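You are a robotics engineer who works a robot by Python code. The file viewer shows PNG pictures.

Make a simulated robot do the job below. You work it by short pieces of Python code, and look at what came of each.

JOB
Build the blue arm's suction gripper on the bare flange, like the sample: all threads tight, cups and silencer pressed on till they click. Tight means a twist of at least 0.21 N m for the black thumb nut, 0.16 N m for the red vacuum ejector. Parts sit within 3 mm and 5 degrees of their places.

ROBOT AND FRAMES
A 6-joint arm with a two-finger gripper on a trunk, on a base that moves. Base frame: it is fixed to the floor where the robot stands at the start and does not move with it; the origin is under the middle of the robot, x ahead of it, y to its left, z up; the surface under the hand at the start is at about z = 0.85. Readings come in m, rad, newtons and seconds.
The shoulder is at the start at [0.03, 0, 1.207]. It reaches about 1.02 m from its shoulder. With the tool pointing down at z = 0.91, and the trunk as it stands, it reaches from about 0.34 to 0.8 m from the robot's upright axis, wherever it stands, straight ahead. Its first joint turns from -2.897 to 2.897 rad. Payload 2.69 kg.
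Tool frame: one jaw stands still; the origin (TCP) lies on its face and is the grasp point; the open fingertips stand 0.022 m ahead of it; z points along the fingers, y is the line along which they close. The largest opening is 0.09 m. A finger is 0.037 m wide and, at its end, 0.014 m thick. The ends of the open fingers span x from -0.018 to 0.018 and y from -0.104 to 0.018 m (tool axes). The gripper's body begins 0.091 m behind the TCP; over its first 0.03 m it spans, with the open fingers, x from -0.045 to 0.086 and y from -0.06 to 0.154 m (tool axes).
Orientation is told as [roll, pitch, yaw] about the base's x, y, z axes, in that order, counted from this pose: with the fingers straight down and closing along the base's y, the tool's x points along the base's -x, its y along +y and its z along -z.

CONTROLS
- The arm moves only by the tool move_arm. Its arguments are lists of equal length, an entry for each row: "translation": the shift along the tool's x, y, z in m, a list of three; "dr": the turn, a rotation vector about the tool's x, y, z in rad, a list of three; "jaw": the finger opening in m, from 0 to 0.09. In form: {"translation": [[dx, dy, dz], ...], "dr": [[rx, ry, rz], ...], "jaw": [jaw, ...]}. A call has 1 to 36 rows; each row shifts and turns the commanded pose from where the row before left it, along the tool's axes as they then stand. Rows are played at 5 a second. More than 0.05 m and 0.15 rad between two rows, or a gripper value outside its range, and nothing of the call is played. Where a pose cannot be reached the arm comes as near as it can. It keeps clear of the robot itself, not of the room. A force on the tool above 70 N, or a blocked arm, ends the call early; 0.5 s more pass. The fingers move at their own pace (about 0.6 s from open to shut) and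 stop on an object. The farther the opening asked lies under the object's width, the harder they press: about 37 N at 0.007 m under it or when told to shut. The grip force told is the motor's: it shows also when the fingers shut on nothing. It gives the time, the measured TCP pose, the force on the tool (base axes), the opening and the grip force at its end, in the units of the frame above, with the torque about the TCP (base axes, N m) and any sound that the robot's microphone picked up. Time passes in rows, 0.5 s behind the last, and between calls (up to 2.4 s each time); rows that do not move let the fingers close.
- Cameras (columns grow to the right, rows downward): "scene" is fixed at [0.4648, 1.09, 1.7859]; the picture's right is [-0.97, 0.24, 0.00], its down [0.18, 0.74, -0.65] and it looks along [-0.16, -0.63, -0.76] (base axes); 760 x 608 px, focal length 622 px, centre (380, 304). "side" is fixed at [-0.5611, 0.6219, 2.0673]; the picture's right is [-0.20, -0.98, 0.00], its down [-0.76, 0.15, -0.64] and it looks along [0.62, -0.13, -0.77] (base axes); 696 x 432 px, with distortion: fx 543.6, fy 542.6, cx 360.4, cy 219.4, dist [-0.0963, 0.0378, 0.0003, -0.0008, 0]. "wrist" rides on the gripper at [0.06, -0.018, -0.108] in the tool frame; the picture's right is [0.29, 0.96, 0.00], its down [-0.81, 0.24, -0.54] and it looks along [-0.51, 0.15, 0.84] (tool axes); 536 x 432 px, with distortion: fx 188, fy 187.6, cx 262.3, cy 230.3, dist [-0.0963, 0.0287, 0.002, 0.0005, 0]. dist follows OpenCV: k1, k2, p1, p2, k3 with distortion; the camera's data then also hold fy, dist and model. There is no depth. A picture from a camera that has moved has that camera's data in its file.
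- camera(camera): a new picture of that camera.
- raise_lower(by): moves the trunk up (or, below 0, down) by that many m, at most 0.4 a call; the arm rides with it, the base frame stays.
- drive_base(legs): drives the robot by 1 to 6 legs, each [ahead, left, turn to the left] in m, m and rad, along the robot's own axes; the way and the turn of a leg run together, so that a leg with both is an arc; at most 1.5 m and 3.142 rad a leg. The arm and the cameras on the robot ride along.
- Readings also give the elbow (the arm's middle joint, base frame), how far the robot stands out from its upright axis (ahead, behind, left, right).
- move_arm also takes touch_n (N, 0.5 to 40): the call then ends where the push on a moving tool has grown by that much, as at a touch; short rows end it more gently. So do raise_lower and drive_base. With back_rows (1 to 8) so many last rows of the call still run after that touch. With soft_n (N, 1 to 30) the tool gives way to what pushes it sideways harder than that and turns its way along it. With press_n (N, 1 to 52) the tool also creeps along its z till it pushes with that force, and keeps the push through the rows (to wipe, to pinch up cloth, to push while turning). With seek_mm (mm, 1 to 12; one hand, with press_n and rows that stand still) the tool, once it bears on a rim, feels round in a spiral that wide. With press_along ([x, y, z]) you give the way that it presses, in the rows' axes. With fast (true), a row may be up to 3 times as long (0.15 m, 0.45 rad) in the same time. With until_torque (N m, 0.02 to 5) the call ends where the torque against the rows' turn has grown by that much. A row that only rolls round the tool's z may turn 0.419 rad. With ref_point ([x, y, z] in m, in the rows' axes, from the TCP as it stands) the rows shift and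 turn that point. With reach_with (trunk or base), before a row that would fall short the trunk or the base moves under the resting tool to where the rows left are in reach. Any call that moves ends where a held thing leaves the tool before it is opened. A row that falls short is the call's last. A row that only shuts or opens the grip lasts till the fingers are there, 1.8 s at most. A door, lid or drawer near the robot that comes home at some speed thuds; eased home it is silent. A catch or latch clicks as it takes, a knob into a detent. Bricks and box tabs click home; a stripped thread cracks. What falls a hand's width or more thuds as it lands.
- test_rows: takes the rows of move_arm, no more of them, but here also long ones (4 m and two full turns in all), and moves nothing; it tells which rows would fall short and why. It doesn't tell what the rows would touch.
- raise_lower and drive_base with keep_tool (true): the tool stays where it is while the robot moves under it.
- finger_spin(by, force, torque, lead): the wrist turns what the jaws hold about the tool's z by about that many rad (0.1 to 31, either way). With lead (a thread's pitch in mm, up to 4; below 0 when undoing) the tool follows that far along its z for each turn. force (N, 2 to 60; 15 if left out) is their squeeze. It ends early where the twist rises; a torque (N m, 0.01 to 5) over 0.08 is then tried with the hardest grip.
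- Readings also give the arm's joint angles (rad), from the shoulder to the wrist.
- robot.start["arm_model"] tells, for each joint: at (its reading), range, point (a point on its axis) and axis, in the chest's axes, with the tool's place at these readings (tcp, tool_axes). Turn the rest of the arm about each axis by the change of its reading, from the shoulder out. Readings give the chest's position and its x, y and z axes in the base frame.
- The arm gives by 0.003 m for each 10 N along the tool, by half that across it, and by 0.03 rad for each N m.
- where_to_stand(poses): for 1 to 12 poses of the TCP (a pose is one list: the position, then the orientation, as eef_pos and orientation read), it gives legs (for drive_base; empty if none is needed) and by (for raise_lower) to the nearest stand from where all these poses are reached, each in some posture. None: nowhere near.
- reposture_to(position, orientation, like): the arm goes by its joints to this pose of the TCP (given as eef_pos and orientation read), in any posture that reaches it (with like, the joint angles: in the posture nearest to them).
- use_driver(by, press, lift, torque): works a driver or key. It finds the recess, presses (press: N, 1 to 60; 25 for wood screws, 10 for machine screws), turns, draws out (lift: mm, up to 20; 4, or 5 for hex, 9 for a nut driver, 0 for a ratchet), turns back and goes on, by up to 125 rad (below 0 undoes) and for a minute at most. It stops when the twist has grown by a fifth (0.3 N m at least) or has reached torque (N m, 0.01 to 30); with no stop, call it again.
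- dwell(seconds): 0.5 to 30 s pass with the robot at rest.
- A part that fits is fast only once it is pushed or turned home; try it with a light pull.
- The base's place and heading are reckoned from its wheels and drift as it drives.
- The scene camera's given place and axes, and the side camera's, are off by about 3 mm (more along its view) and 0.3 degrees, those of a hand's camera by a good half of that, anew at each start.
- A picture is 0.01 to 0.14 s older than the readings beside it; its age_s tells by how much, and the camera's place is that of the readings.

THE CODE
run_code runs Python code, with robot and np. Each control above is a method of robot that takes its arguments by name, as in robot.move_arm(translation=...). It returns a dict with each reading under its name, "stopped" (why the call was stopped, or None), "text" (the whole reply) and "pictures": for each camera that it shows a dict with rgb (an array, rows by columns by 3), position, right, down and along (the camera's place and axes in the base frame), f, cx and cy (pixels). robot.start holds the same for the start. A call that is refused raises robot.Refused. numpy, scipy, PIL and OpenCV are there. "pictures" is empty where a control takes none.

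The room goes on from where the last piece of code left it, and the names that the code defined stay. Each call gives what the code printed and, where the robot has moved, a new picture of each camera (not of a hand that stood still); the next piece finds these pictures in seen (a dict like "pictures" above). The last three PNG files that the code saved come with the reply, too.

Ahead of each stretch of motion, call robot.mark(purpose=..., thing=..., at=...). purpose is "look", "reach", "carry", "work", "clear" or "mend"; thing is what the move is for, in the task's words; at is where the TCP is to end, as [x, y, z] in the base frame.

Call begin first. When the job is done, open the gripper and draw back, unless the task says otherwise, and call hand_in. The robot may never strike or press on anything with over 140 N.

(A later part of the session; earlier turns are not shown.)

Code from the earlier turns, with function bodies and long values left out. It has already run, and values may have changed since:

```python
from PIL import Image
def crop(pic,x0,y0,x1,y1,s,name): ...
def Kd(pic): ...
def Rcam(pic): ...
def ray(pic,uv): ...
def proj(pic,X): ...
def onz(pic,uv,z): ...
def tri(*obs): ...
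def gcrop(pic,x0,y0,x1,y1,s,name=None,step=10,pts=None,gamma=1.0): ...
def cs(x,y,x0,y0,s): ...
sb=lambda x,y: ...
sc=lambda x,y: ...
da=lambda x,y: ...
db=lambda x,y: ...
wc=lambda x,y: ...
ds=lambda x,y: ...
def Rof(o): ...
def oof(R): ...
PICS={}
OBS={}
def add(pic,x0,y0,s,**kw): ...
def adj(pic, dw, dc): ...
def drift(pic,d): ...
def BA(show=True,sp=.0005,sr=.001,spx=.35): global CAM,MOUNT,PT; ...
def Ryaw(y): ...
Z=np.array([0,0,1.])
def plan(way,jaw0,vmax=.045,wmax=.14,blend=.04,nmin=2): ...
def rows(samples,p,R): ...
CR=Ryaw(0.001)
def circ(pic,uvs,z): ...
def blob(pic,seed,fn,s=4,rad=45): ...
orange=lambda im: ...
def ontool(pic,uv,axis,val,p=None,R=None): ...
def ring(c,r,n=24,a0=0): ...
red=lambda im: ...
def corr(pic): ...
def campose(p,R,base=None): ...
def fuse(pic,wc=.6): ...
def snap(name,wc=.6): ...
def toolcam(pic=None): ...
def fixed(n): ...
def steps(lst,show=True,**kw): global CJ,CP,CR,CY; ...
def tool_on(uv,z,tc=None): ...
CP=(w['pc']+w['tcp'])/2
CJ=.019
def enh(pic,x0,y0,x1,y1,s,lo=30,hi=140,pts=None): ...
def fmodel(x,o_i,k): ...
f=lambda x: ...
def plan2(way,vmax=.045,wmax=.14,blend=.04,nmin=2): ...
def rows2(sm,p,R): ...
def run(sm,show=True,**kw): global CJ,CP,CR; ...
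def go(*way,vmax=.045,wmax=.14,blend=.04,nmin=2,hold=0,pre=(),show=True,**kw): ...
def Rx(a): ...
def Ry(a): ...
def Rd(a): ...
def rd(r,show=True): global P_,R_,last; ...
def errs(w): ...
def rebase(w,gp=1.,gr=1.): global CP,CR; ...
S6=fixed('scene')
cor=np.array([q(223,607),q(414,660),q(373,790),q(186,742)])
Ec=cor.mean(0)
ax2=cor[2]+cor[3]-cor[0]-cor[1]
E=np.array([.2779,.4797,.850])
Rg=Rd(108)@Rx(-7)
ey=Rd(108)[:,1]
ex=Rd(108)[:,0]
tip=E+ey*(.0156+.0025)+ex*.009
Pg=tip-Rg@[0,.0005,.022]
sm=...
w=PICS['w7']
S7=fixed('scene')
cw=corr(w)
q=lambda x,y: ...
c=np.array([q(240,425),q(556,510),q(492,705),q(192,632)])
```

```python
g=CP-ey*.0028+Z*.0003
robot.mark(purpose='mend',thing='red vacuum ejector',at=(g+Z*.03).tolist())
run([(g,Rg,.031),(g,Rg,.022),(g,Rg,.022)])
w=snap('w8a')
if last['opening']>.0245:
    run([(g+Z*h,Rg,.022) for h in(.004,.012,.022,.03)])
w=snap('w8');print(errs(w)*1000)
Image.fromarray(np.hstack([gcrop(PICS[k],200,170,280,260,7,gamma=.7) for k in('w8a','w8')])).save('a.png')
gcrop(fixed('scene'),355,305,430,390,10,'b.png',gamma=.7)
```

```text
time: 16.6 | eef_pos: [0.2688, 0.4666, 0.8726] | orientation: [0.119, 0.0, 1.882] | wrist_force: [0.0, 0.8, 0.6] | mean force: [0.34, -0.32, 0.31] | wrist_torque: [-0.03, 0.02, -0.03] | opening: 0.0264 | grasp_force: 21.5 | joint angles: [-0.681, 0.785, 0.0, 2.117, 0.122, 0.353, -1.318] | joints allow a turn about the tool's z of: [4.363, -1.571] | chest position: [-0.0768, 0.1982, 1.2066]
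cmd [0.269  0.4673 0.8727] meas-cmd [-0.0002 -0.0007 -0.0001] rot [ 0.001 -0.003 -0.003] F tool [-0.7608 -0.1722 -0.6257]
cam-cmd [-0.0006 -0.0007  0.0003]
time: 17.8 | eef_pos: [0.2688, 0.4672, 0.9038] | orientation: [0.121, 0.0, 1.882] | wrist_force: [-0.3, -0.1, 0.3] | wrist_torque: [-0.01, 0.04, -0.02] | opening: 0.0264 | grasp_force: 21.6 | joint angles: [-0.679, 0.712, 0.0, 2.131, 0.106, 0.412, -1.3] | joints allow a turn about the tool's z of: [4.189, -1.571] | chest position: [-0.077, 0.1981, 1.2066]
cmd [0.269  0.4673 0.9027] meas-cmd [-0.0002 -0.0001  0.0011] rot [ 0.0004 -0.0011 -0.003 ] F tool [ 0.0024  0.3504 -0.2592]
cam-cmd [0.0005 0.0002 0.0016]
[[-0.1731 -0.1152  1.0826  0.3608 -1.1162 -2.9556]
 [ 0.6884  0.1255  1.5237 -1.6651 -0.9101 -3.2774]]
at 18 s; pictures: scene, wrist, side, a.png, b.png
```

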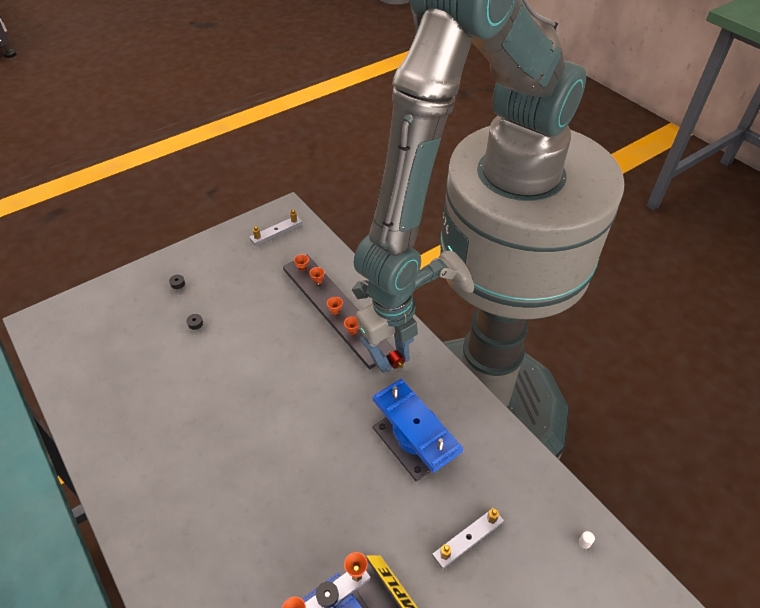

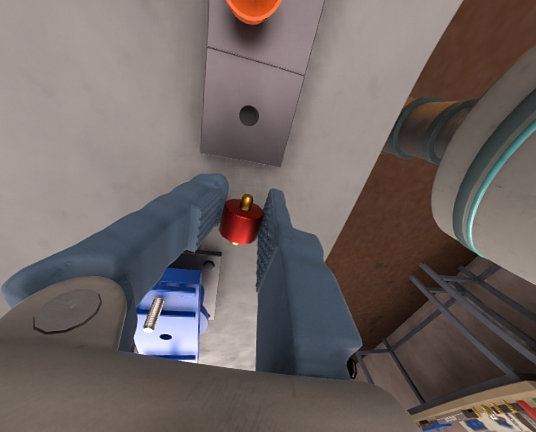

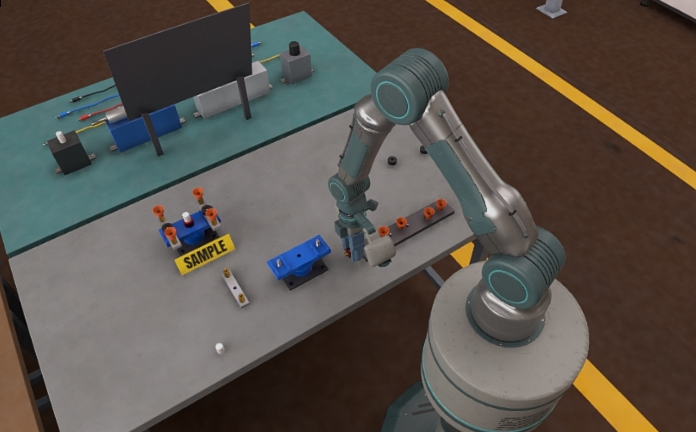

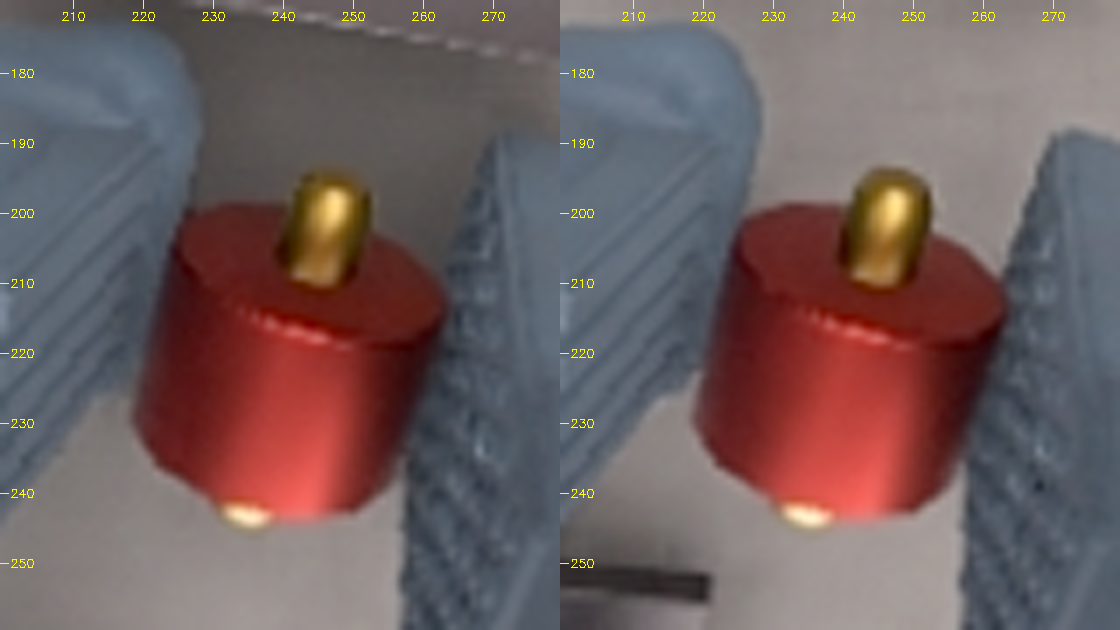

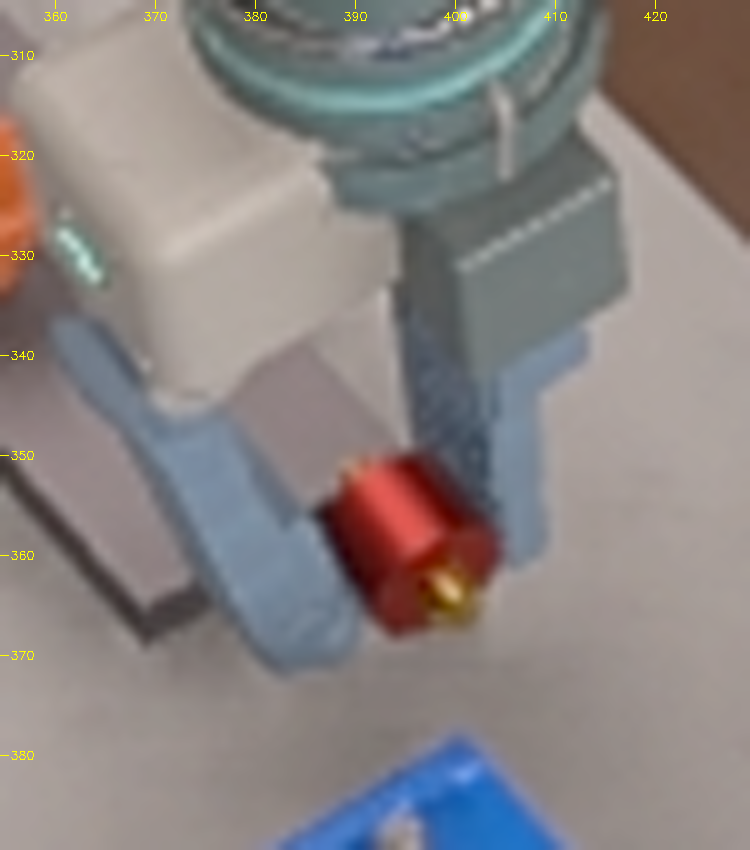

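```python
BODY=np.array([[x,y,z] for x in(-.05,.086) for y in(-.065,.06) for z in(-.085,-.25)]+[[x,.165,z] for x in(-.04,.04) for z in(-.085,-.18)]+[[x,y,.022] for x in(-.031,.018) for y in(-.06,.018)])
def low(sm): 
    for p,R,j in sm:
        X=p+BODY@R.T;i=X[:,2].argmin();print(p,'lowest',X[i])
Rh=Rd(197)@Ry(90)
eo=np.array([-.0303,-.0125,.0068])   # stem tip in the tool frame
H=PT['fl_hole'].copy()
Ph=H+Z*.018-Rh@eo
way=[(CP+Z*.06,Rd(112)@Ry(5),.022),(np.array([.268,.50,1.02]),Rd(140)@Ry(40),.022),(np.array([.272,.56,1.03]),Rd(172)@Ry(70),.022),(Ph+Z*.04,Rh,.022),(Ph,Rh,.022)]
sm=plan2([(CP,CR,CJ)]+way,vmax=.03,wmax=.12); low(sm[::2])
t=robot.test_rows(**rows2(sm,CP,CR))['text'];print(len(sm),t)
if t.startswith('every'):
    robot.mark(purpose='mend',thing='red vacuum ejector',at=Ph.tolist())
    run(sm)
    w=snap('w9');print(errs(w)*1000)
    gcrop(corr(w),150,170,300,330,6,'a.png',pts=proj(corr(w),[H,PT['studA_top'],PT['studB_top']]),gamma=.8)
    S9=fixed('scene');D9=fixed('side')
    gcrop(S9,380,360,460,450,10,'b.png',gamma=.8,pts=proj(S9,[H,CP+CR@eo,CP+CR@eo+Z*.04]))
    gcrop(D9,265,215,340,290,12,'c.png',gamma=.8,pts=proj(D9,[H,CP+CR@eo,CP+CR@eo+Z*.04]))
```

```text
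[0.269  0.4673 0.9147] lowest [0.3136 0.5148 0.8864]
[0.2689 0.4708 0.9602] lowest [0.3121 0.5207 0.934 ]
[0.2686 0.4801 0.9846] lowest [0.2423 0.4897 0.9533]
[0.2684 0.4907 1.0017] lowest [0.2451 0.4917 0.9667]
[0.2686 0.5041 1.0145] lowest [0.2506 0.4973 0.9771]
[0.2694 0.5203 1.0226] lowest [0.2585 0.5074 0.9841]
[0.2706 0.5388 1.0261] lowest [0.2681 0.522  0.9876]
[0.2722 0.5577 1.0252] lowest [0.2787 0.5395 0.9878]
[0.2743 0.5766 1.0186] lowest [0.2897 0.5597 0.9832]
[0.2768 0.5951 1.0034] lowest [0.2036 0.5181 0.9583]
[0.2778 0.6031 0.9697] lowest [0.1775 0.6404 0.9197]
22 every row is in reach
time: 22.6 | eef_pos: [0.2775, 0.6027, 0.9615] | orientation: [2.67, 1.568, -0.174] | wrist_force: [0.0, 0.9, -0.1] | wrist_torque: [0.01, 0.06, -0.02] | opening: 0.0264 | grasp_force: 21.4 | joint angles: [-1.283, 1.147, 0.0, 2.197, -2.142, 1.688, 0.171] | joints allow a turn about the tool's z of: [2.793, -3.142] | chest position: [-0.0786, 0.1998, 1.2059]
cmd [0.2778 0.6031 0.9612] meas-cmd [-0.0003 -0.0004  0.0003] rot [-0.0005 -0.0028  0.0009] F tool [-0.1    -0.8607  0.2631]
cam-cmd [-0.0009  0.0005 -0.0003]
[[-0.3388 -0.3946  0.2939 -0.4853 -2.7539  0.8867]
 [-0.8087  0.3634 -0.1103 -1.9524 -2.9832 -0.3052]]
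at 23 s; pictures: scene, wrist, side, a.png, b.png, c.png
```

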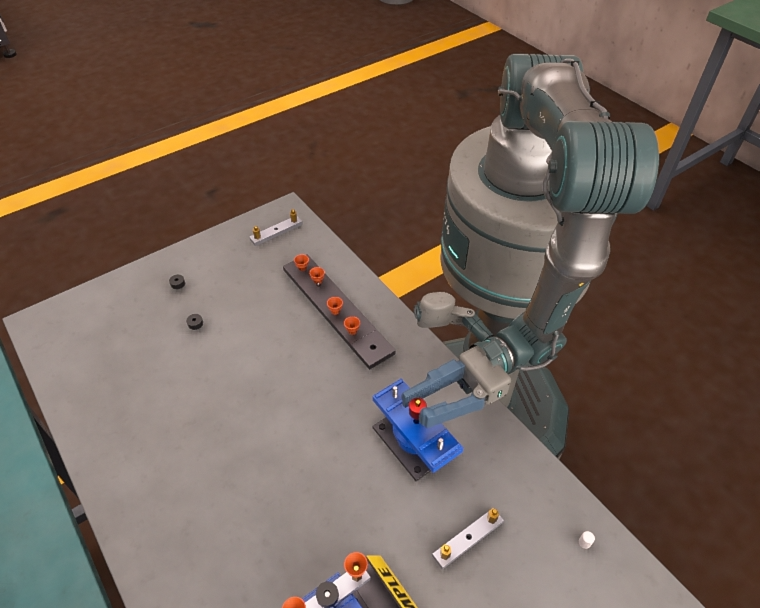

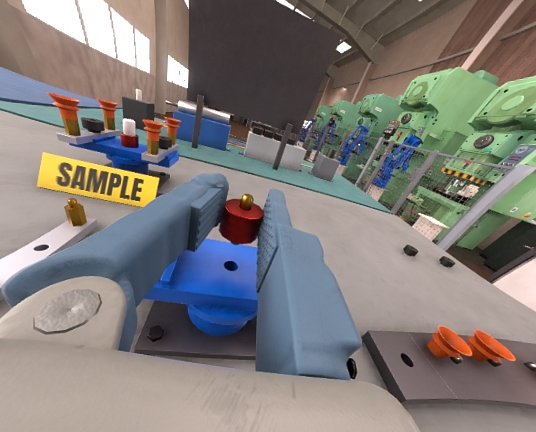

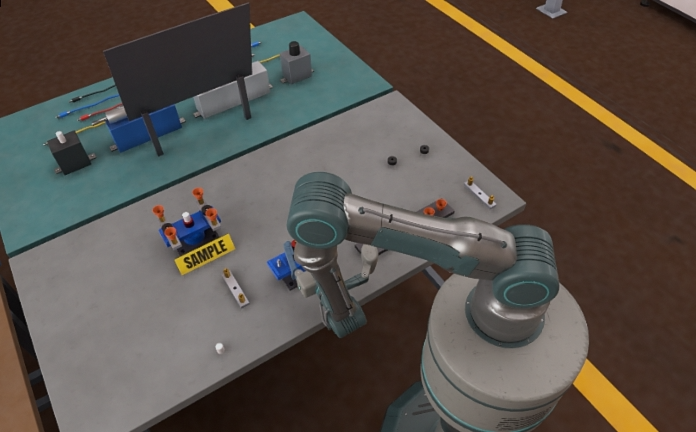

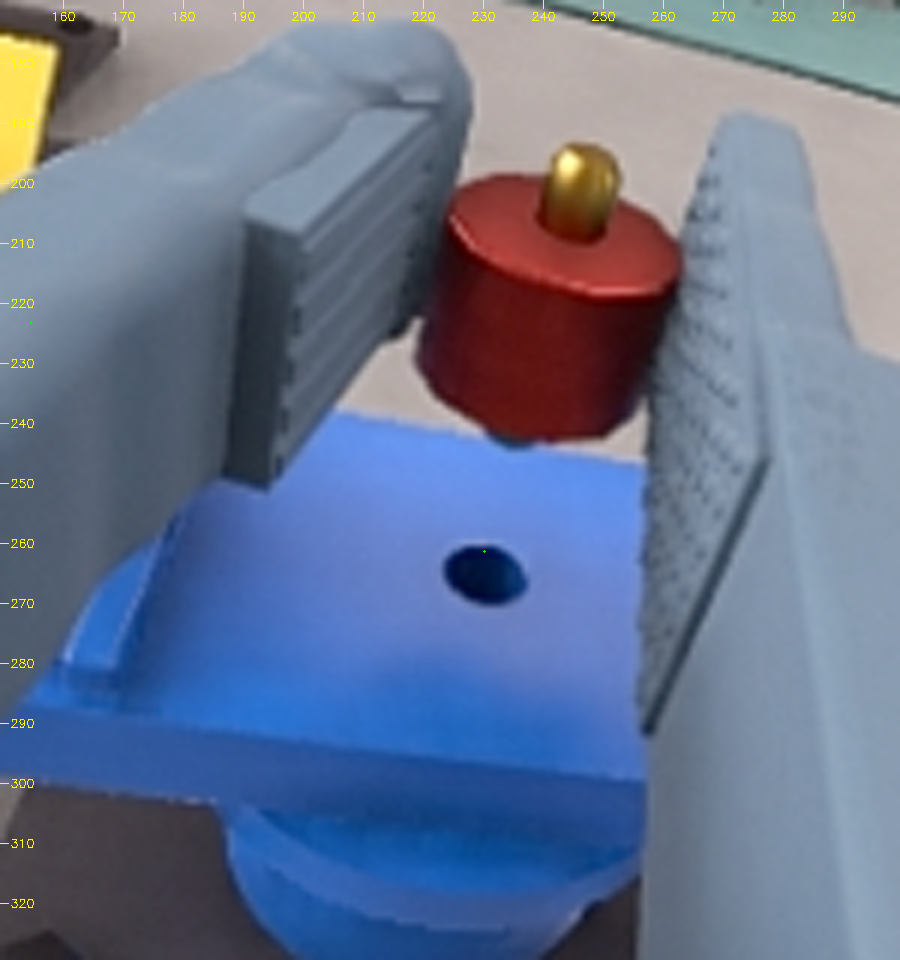

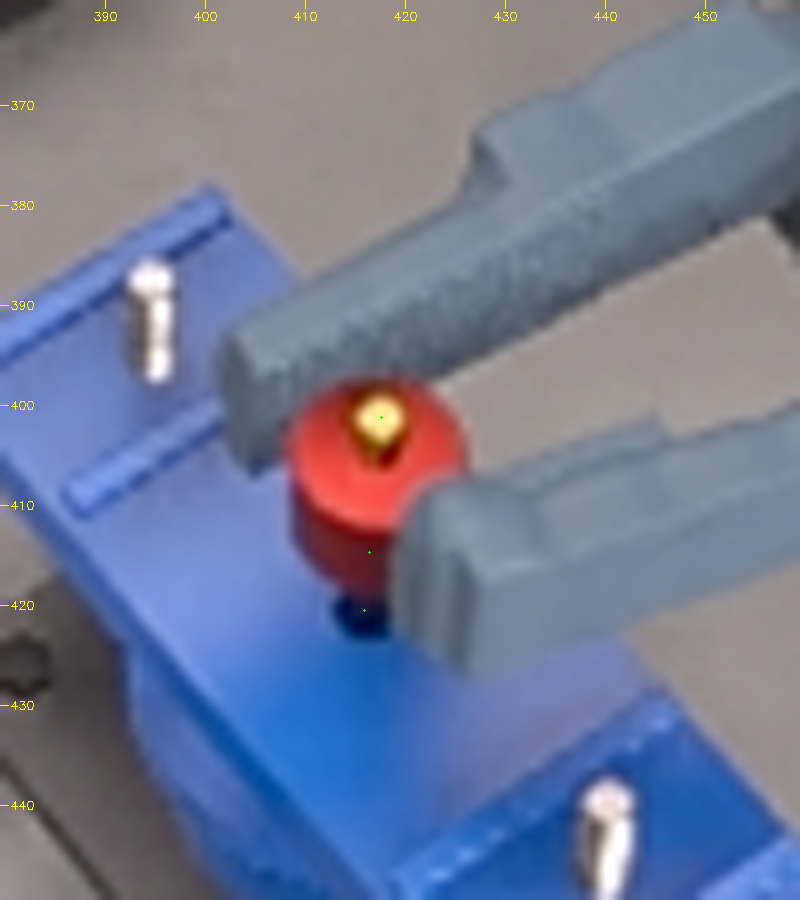

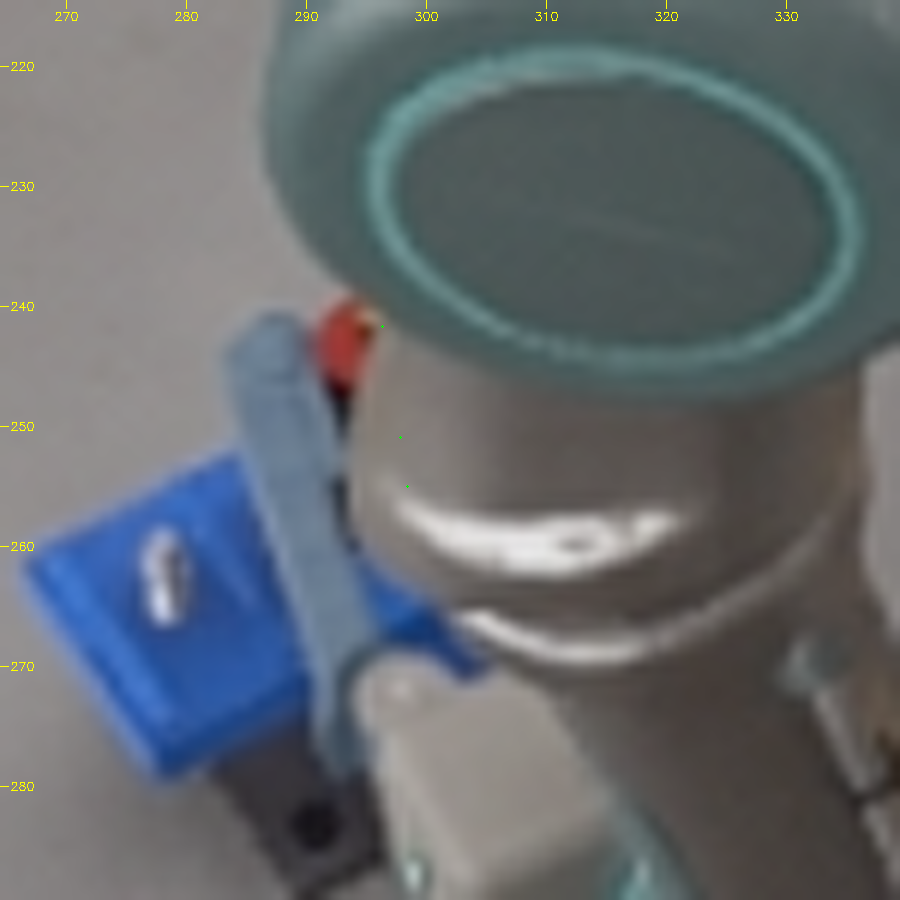

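```python
w=PICS['w9'];cw=corr(w)
gcrop(cw,35,80,195,185,7,'a.png',gamma=.8)
gcrop(cw,0,190,110,290,9,'b.png',pts=proj(cw,[PT['bar2_hole'],PT['bar2_n2']]))
gcrop(cw,385,235,536,380,7,'c.png',gamma=.7,pts=proj(cw,[PT[k] for k in('nut1','nut2','cup4','cup3','rack_hole')]))
```

```text
at 23 s; pictures: a.png, b.png, c.png
```

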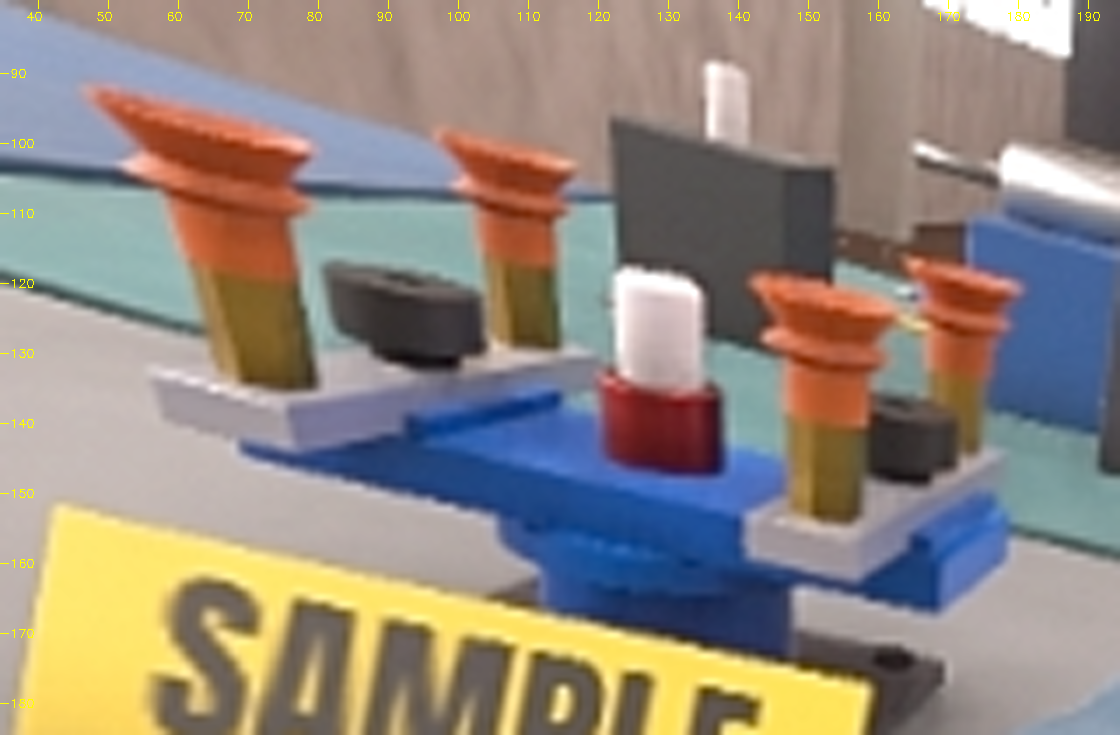

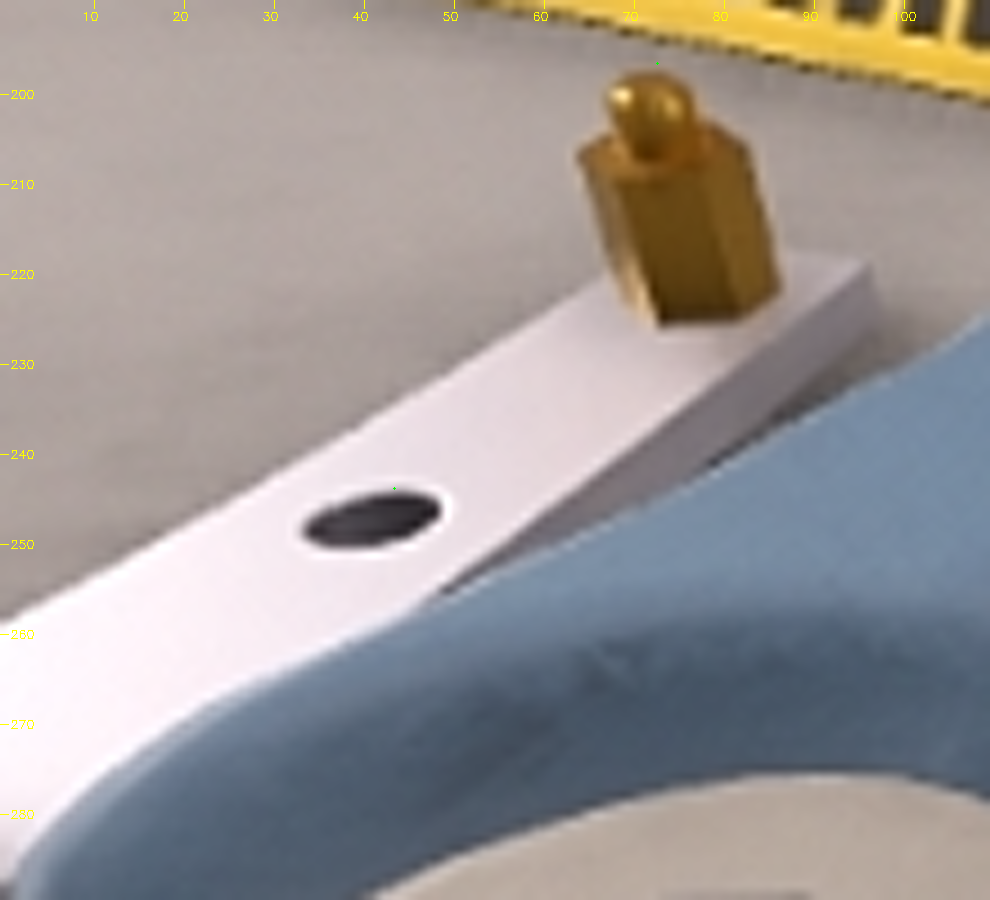

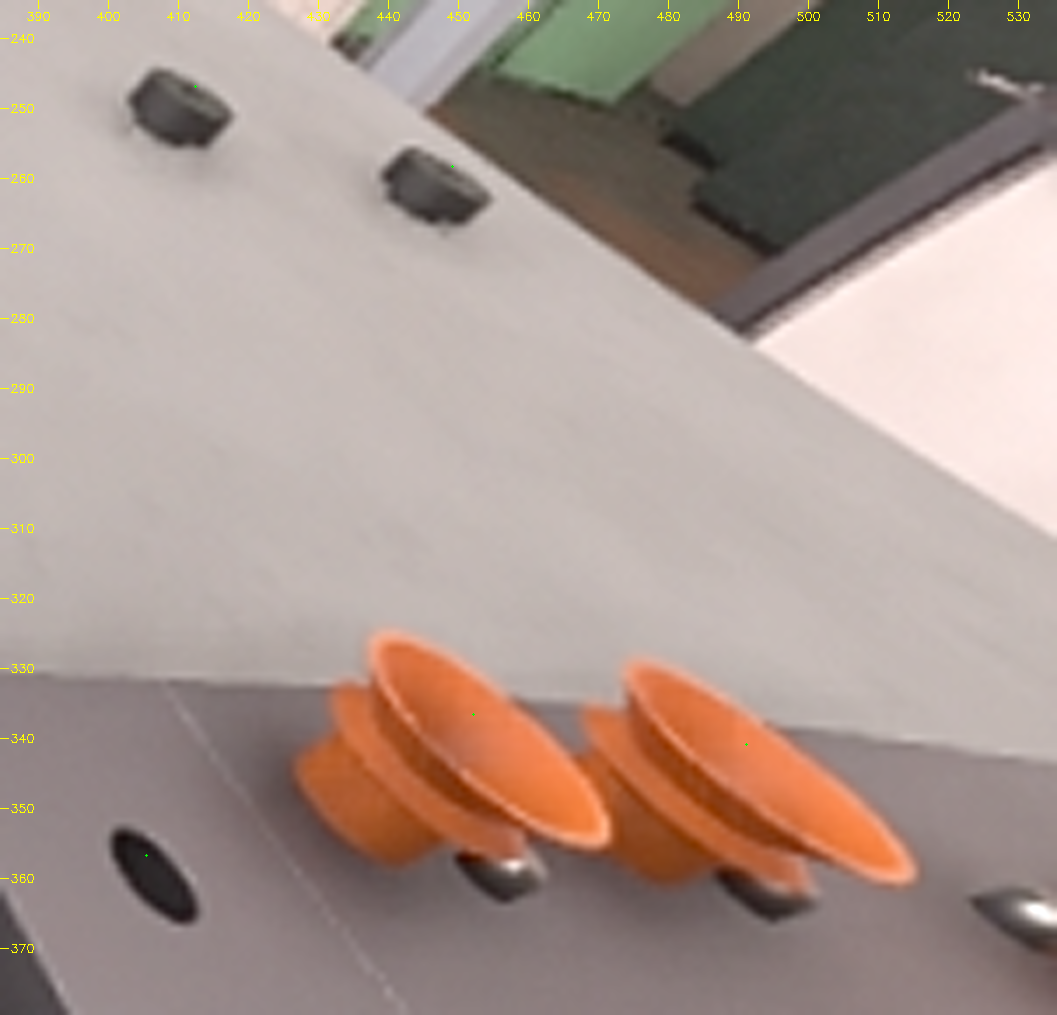

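```python
add('w9',150,170,6,fl_hole=(485,574))
add('w9',0,190,9,bar2_hole=(374,519))
add('w9',385,235,7,rack_hole=(154,874),nut2=(191,94),nut1=(449,175))
for k,ps in dict(cup4=[(388,631),(368,655),(400,727),(470,797),(560,843),(610,830),(580,762),(500,680)],cup3=[(640,661),(624,680),(670,752),(760,828),(880,882),(914,870),(870,805),(760,712)]).items():
    c,r,e_=circ(cw,[cs(*u,385,235,7) for u in ps],.888);print(k,c,r,e_);OBS[k]['w9']=tuple(proj(cw,c))
add('w9',150,170,6,ejh_top=(567,233));add('S',380,360,10,ejh_top=(378,453))
BA(sp=.0005)
c9=CAM['w9']
print('w9 shift',c9['position']-corr(w)['position'])
print(PT['ejh_top']-PT['fl_hole'], (PT['ejh_top']-c9['position'])@CR+toolcam()['position'])
def pose_circle(cam,uvs,n,r):
    X=[];o=cam['position']
    for u in uvs:
        v=ray(cam,u)[1];X.append(v/(v@n))
    X=np.array(X);a=np.cross(n,[.3,.5,.8]);a/=np.linalg.norm(a);b=np.cross(n,a);Y=X@np.c_[a,b]
    s=np.linalg.lstsq(np.c_[2*Y,np.ones(len(Y))],(Y**2).sum(1),rcond=None)[0];rr=np.sqrt(s[2]+s[0]**2+s[1]**2)
    return o+(n+a*s[0]+b*s[1])*r/rr
tc=toolcam()
ns=[]
for a,b in [((447,215),(417,350)),((684,275),(647,395)),((588,158),(522,430))]:
    ns.append(np.cross(ray(tc,cs(*a,150,170,6))[1],ray(tc,cs(*b,150,170,6))[1]));ns[-1]/=np.linalg.norm(ns[-1])
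print(np.array(ns))
```

```text
cup4 [0.3338 0.3746 0.888 ] 0.016687375287901395 0.0013269454417849762
cup3 [0.3553 0.3192 0.888 ] 0.01703670875279961 0.0017649338821771599
mount [-0.0001  0.0007  0.0037 -0.0005  0.0004  0.0019] sd [0.0006 0.0005 0.0006 0.0014 0.0009 0.0015] drift [-0.0006  0.0023  0.0013] cost 24.523353571347908
fl_hole [0.2803 0.6166 0.9114] sd [0.0005 0.0008 0.0007] {'S': 0.2, 'D': 0.3, 'w1': 0.1, 'w2': 0.1, 'w6': 0.1, 'w9': 0.1}
studA_top [0.3021 0.5627 0.9354] sd [0.0005 0.0008 0.0007] {'S': 0.2, 'D': 0.2, 'w1': 0.1, 'w2': 0.1, 'w6': 0.0}
studB_top [0.258  0.6698 0.9353] sd [0.0006 0.0009 0.0007] {'S': 0.1, 'D': 0.0, 'w1': 0.1, 'w2': 0.1}
bar2_hole [0.2473 0.795  0.8592] sd [0.0007 0.0011 0.0008] {'S': 0.4, 'D': 0.2, 'w1': 0.3, 'w9': 0.0}
bar2_n1 [0.2047 0.7781 0.8902] sd [0.0007 0.0011 0.0008] {'S': 0.3, 'D': 0.3, 'w1': 0.2, 'w2': 0.1}
bar2_n2 [0.2901 0.8121 0.8898] sd [0.0008 0.0011 0.0009] {'S': 0.2, 'D': 0.1, 'w1': 0.2}
sil_top [0.0792 0.8407 0.8731] sd [0.0009 0.0013 0.0014] {'S': 0.0, 'D': 0.0}
bar1_hole [0.4384 0.0536 0.8585] sd [0.0008 0.0009 0.0017] {'S': 0.1, 'D': 0.1, 'w0': 0.1, 'w1': 0.1}
bar1_n1 [0.3956 0.036  0.887 ] sd [0.0007 0.0009 0.0017] {'S': 0.4, 'D': 0.4, 'w0': 0.1, 'w1': 0.2}
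bar1_n2 [0.4807 0.0703 0.8863] sd [0.0008 0.0009 0.0016] {'S': 0.3, 'D': 0.2, 'w0': 0.4, 'w1': 0.5}
nut1 [0.6541 0.1661 0.8661] sd [0.0011 0.001  0.0014] {'S': 0.1, 'D': 0.1, 'w1': 0.3, 'w9': 0.1}
nut2 [0.6245 0.2808 0.8661] sd [0.0009 0.0007 0.0012] {'S': 0.1, 'D': 0.1, 'w0': 0.1, 'w1': 0.2, 'w9': 0.3}
cup1 [0.4012 0.1902 0.888 ] sd [0.0006 0.0006 0.0013] {'S': 0.1, 'D': 0.3, 'w0': 0.1, 'w1': 0.2}
cup2 [0.3763 0.2338 0.8883] sd [0.0006 0.0006 0.0012] {'S': 0.1, 'D': 0.1, 'w0': 0.1, 'w1': 0.1}
cup3 [0.357  0.3199 0.8881] sd [0.0005 0.0005 0.0009] {'S': 0.1, 'D': 0.2, 'w0': 0.3, 'w1': 0.3, 'w2': 0.1, 'w9': 0.0}
cup4 [0.3352 0.3758 0.8882] sd [0.0004 0.0005 0.0009] {'S': 0.3, 'D': 0.1, 'w0': 0.5, 'w1': 0.1, 'w2': 0.0, 'w3': 0.1, 'w5': 0.1, 'w9': 0.1}
tablecorner [ 0.381  -0.0752  0.8471] sd [0.0009 0.0012 0.0021] {'S': 0.6, 'D': 0.7, 'w0': 0.3, 'w1': 0.3}
ej_tip0 [0.3061 0.4215 0.892 ] sd [0.0004 0.0006 0.0009] {'S': 0.2, 'D': 0.1, 'w0': 0.3, 'w1': 0.1, 'w2': 0.1, 'w3': 0.3}
ej_top0 [0.3059 0.4219 0.8815] sd [0.0005 0.0006 0.001 ] {'w2': 0.0, 'S': 0.3, 'D': 0.4, 'w3': 0.1}
rack_hole [0.306  0.4216 0.8634] sd [0.0004 0.0006 0.0009] {'w5': 0.3, 'S': 0.1, 'D': 0.3, 'w6': 0.1, 'w9': 0.2}
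ejh_top [0.2813 0.6183 0.9628] sd [0.0007 0.0008 0.0007] {'w9': 0.1, 'S': 0.1}
w9 shift [ 0.0001  0.0005 -0.0001]
[0.001  0.0017 0.0514] [ 0.0018 -0.0129  0.0078]
[[ 0.0111 -0.9972 -0.0746]
 [-0.0273 -0.9891  0.1446]
 [-0.0274 -0.9993  0.0256]]
at 23 s; pictures: none, as the robot has not moved
```

```python
P0=CP+[-.001,-.0017,-.0214]; print(P0)
robot.mark(purpose='mend',thing='red vacuum ejector',at=(P0-Z*.004).tolist())
sm=[(P0+Z*h,Rh,.022) for h in [.017,.012,.007,.004,.002,.0005,-.001,-.002,-.003,-.004,-.005,-.006,-.007,-.008,-.009]]
r=run(sm,touch_n=2.5)
w=snap('w10');print(errs(w)*1000, 'depth',P0[2]-(w['tcp'][2]+w['pc'][2])/2)
gcrop(w,150,170,300,330,6,'a.png',gamma=.8)
gcrop(fixed('scene'),380,370,460,460,10,'b.png',gamma=.8,pts=proj(CAM['S'],[PT['fl_hole']+Z*h for h in (0,.01,.02,.03,.04)]))
```

```text
[0.2768 0.6014 0.9398]
time: 25.6 | eef_pos: [0.2768, 0.6007, 0.9355] | orientation: [2.338, 1.565, -0.512] | wrist_force: [0.4, -0.6, 2.4] | wrist_torque: [-0.06, -0.03, -0.04] | opening: 0.0264 | grasp_force: 21.6 | joint angles: [-1.286, 1.216, 0.0, 2.152, -2.136, 1.698, 0.19] | joints allow a turn about the tool's z of: [2.793, -3.142] | chest position: [-0.0786, 0.1994, 1.2059] | stopped in row 12: the force on the tool changed by as much as was asked; the commanded pose now lies on the row's line, as far along as the tool got
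cmd [0.2768 0.6014 0.9308] meas-cmd [-0.     -0.0007  0.0047] rot [-0.0028 -0.0051 -0.0051] F tool [2.4    0.6907 0.2071]
cam-cmd [-0.0006  0.0007  0.0039]
[[-0.0388 -0.6946  4.6939 -2.8268 -5.0603 -5.1133]
 [-0.4015  0.4185  4.2615 -2.0801 -5.4906 -4.3246]] depth 0.004698542246889703
at 26 s; pictures: scene, wrist, side, a.png, b.png
```

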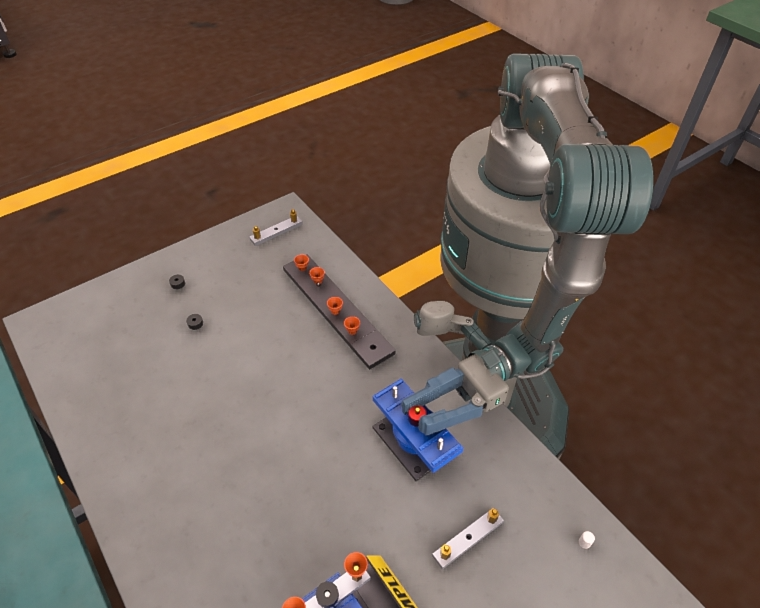

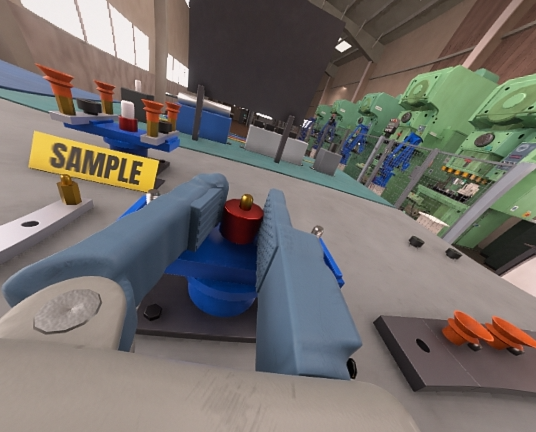

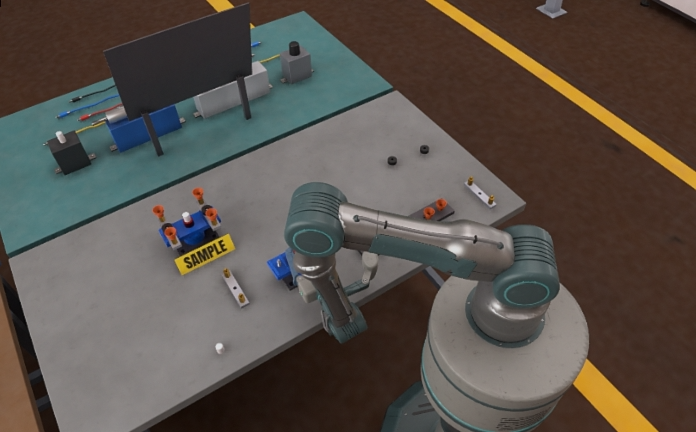

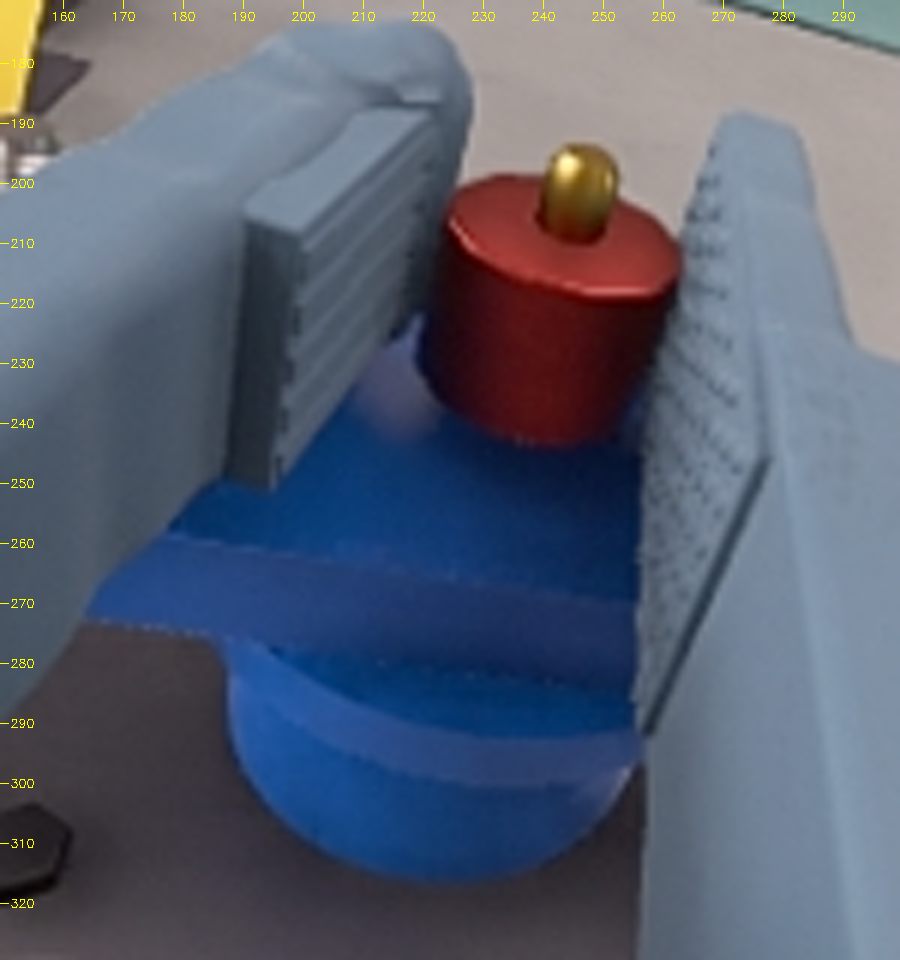

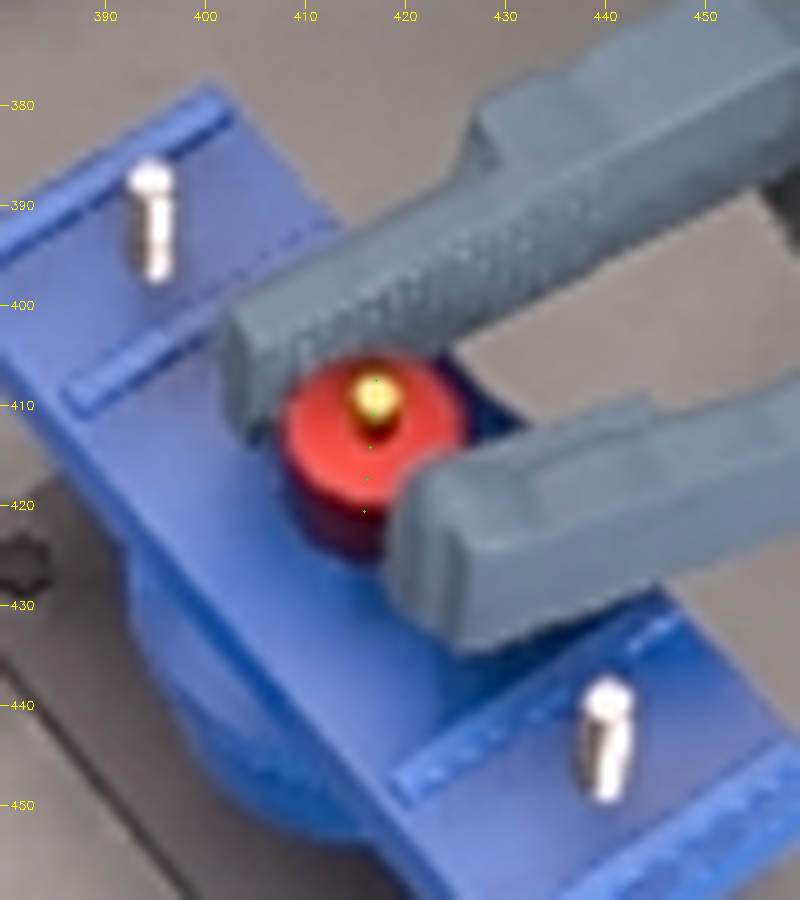

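```python
CP[2]=.9349; w=PICS['w10'];w['cmd']=(CP.copy(),CR.copy());rebase(w,.3,.6)
H=PT['fl_hole'].copy()
Rv=Rd(167);hy=Rh[:,1]
a=CP+hy*.003
Pv=np.r_[H[:2],.975]+Rv[:,1]*.016
pre=[(CP+Z*.0004,CR,.031),(a+Z*.001,CR,.034)]
way=[(a+Z*.045,Rh,.034),(Pv+Z*.03,Rd(175)@Ry(20),.035),(Pv,Rv,.035)]
sm=pre+plan2([pre[-1]]+way,vmax=.025,blend=.015); low(sm[::2])
t=robot.test_rows(**rows2(sm,CP,CR))['text'];print(len(sm),t)
if t.startswith('every'):
    robot.mark(purpose='mend',thing='red vacuum ejector',at=Pv.tolist())
    run(sm)
    w=snap('w11');print(errs(w)*1000);cw=corr(w)
    gcrop(cw,140,90,340,290,5,'a.png',pts=proj(cw,np.r_[ring(H+Z*.0255,.0138),[H+Z*.0355,PT['studA_top'],PT['studB_top']]]),gamma=.8)
    gcrop(fixed('scene'),380,370,460,460,10,'b.png',gamma=.8,pts=proj(CAM['S'],[PT['fl_hole']+Z*h for h in (0,.01,.02,.03,.04)]))
```

```text
rebased [-0.2202 -0.138   0.3838 -2.4535 -5.2754 -4.719 ]
[0.2768 0.6014 0.9354] lowest [0.0188 0.5911 0.8846]
[0.2776 0.5985 0.9454] lowest [0.0197 0.5881 0.8947]
[0.2776 0.5987 0.9773] lowest [0.2063 0.518  0.9356]
[0.2774 0.5992 0.9866] lowest [0.2899 0.5852 0.9489]
[0.2772 0.5997 0.9925] lowest [0.2791 0.5842 0.9535]
[0.277  0.6002 0.9967] lowest [0.2681 0.584  0.9589]
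[0.2768 0.6007 0.9981] lowest [0.2577 0.5849 0.9642]
[0.2767 0.601  0.9924] lowest [0.2486 0.5871 0.9643]
[0.2767 0.601  0.978 ] lowest [0.2434 0.5898 0.9549]
18 every row is in reach
time: 30.6 | eef_pos: [0.2756, 0.6007, 0.9767] | orientation: [-0.002, -0.005, 2.915] | wrist_force: [-0.3, 0.1, -0.5] | wrist_torque: [0.04, 0.02, 0.01] | opening: 0.0343 | grasp_force: 0.0 | joint angles: [-0.888, 0.646, 0.0, 1.909, 0.007, 0.583, -2.03] | joints allow a turn about the tool's z of: [5.061, -0.873] | chest position: [-0.0781, 0.1994, 1.2062]
cmd [0.2767 0.601  0.975 ] meas-cmd [-0.0011 -0.0003  0.0017] rot [0.0031 0.0044 0.0003] F tool [-0.3148 -0.03    0.5   ]
cam-cmd [ 0.0009 -0.0012  0.0016]
[[-1.1114 -0.2959  1.7     3.0728  4.4224  0.2951]
 [ 0.6765 -1.1643  1.7072  2.1314  3.4337  0.79  ]]
at 31 s; pictures: scene, wrist, side, a.png, b.png
```

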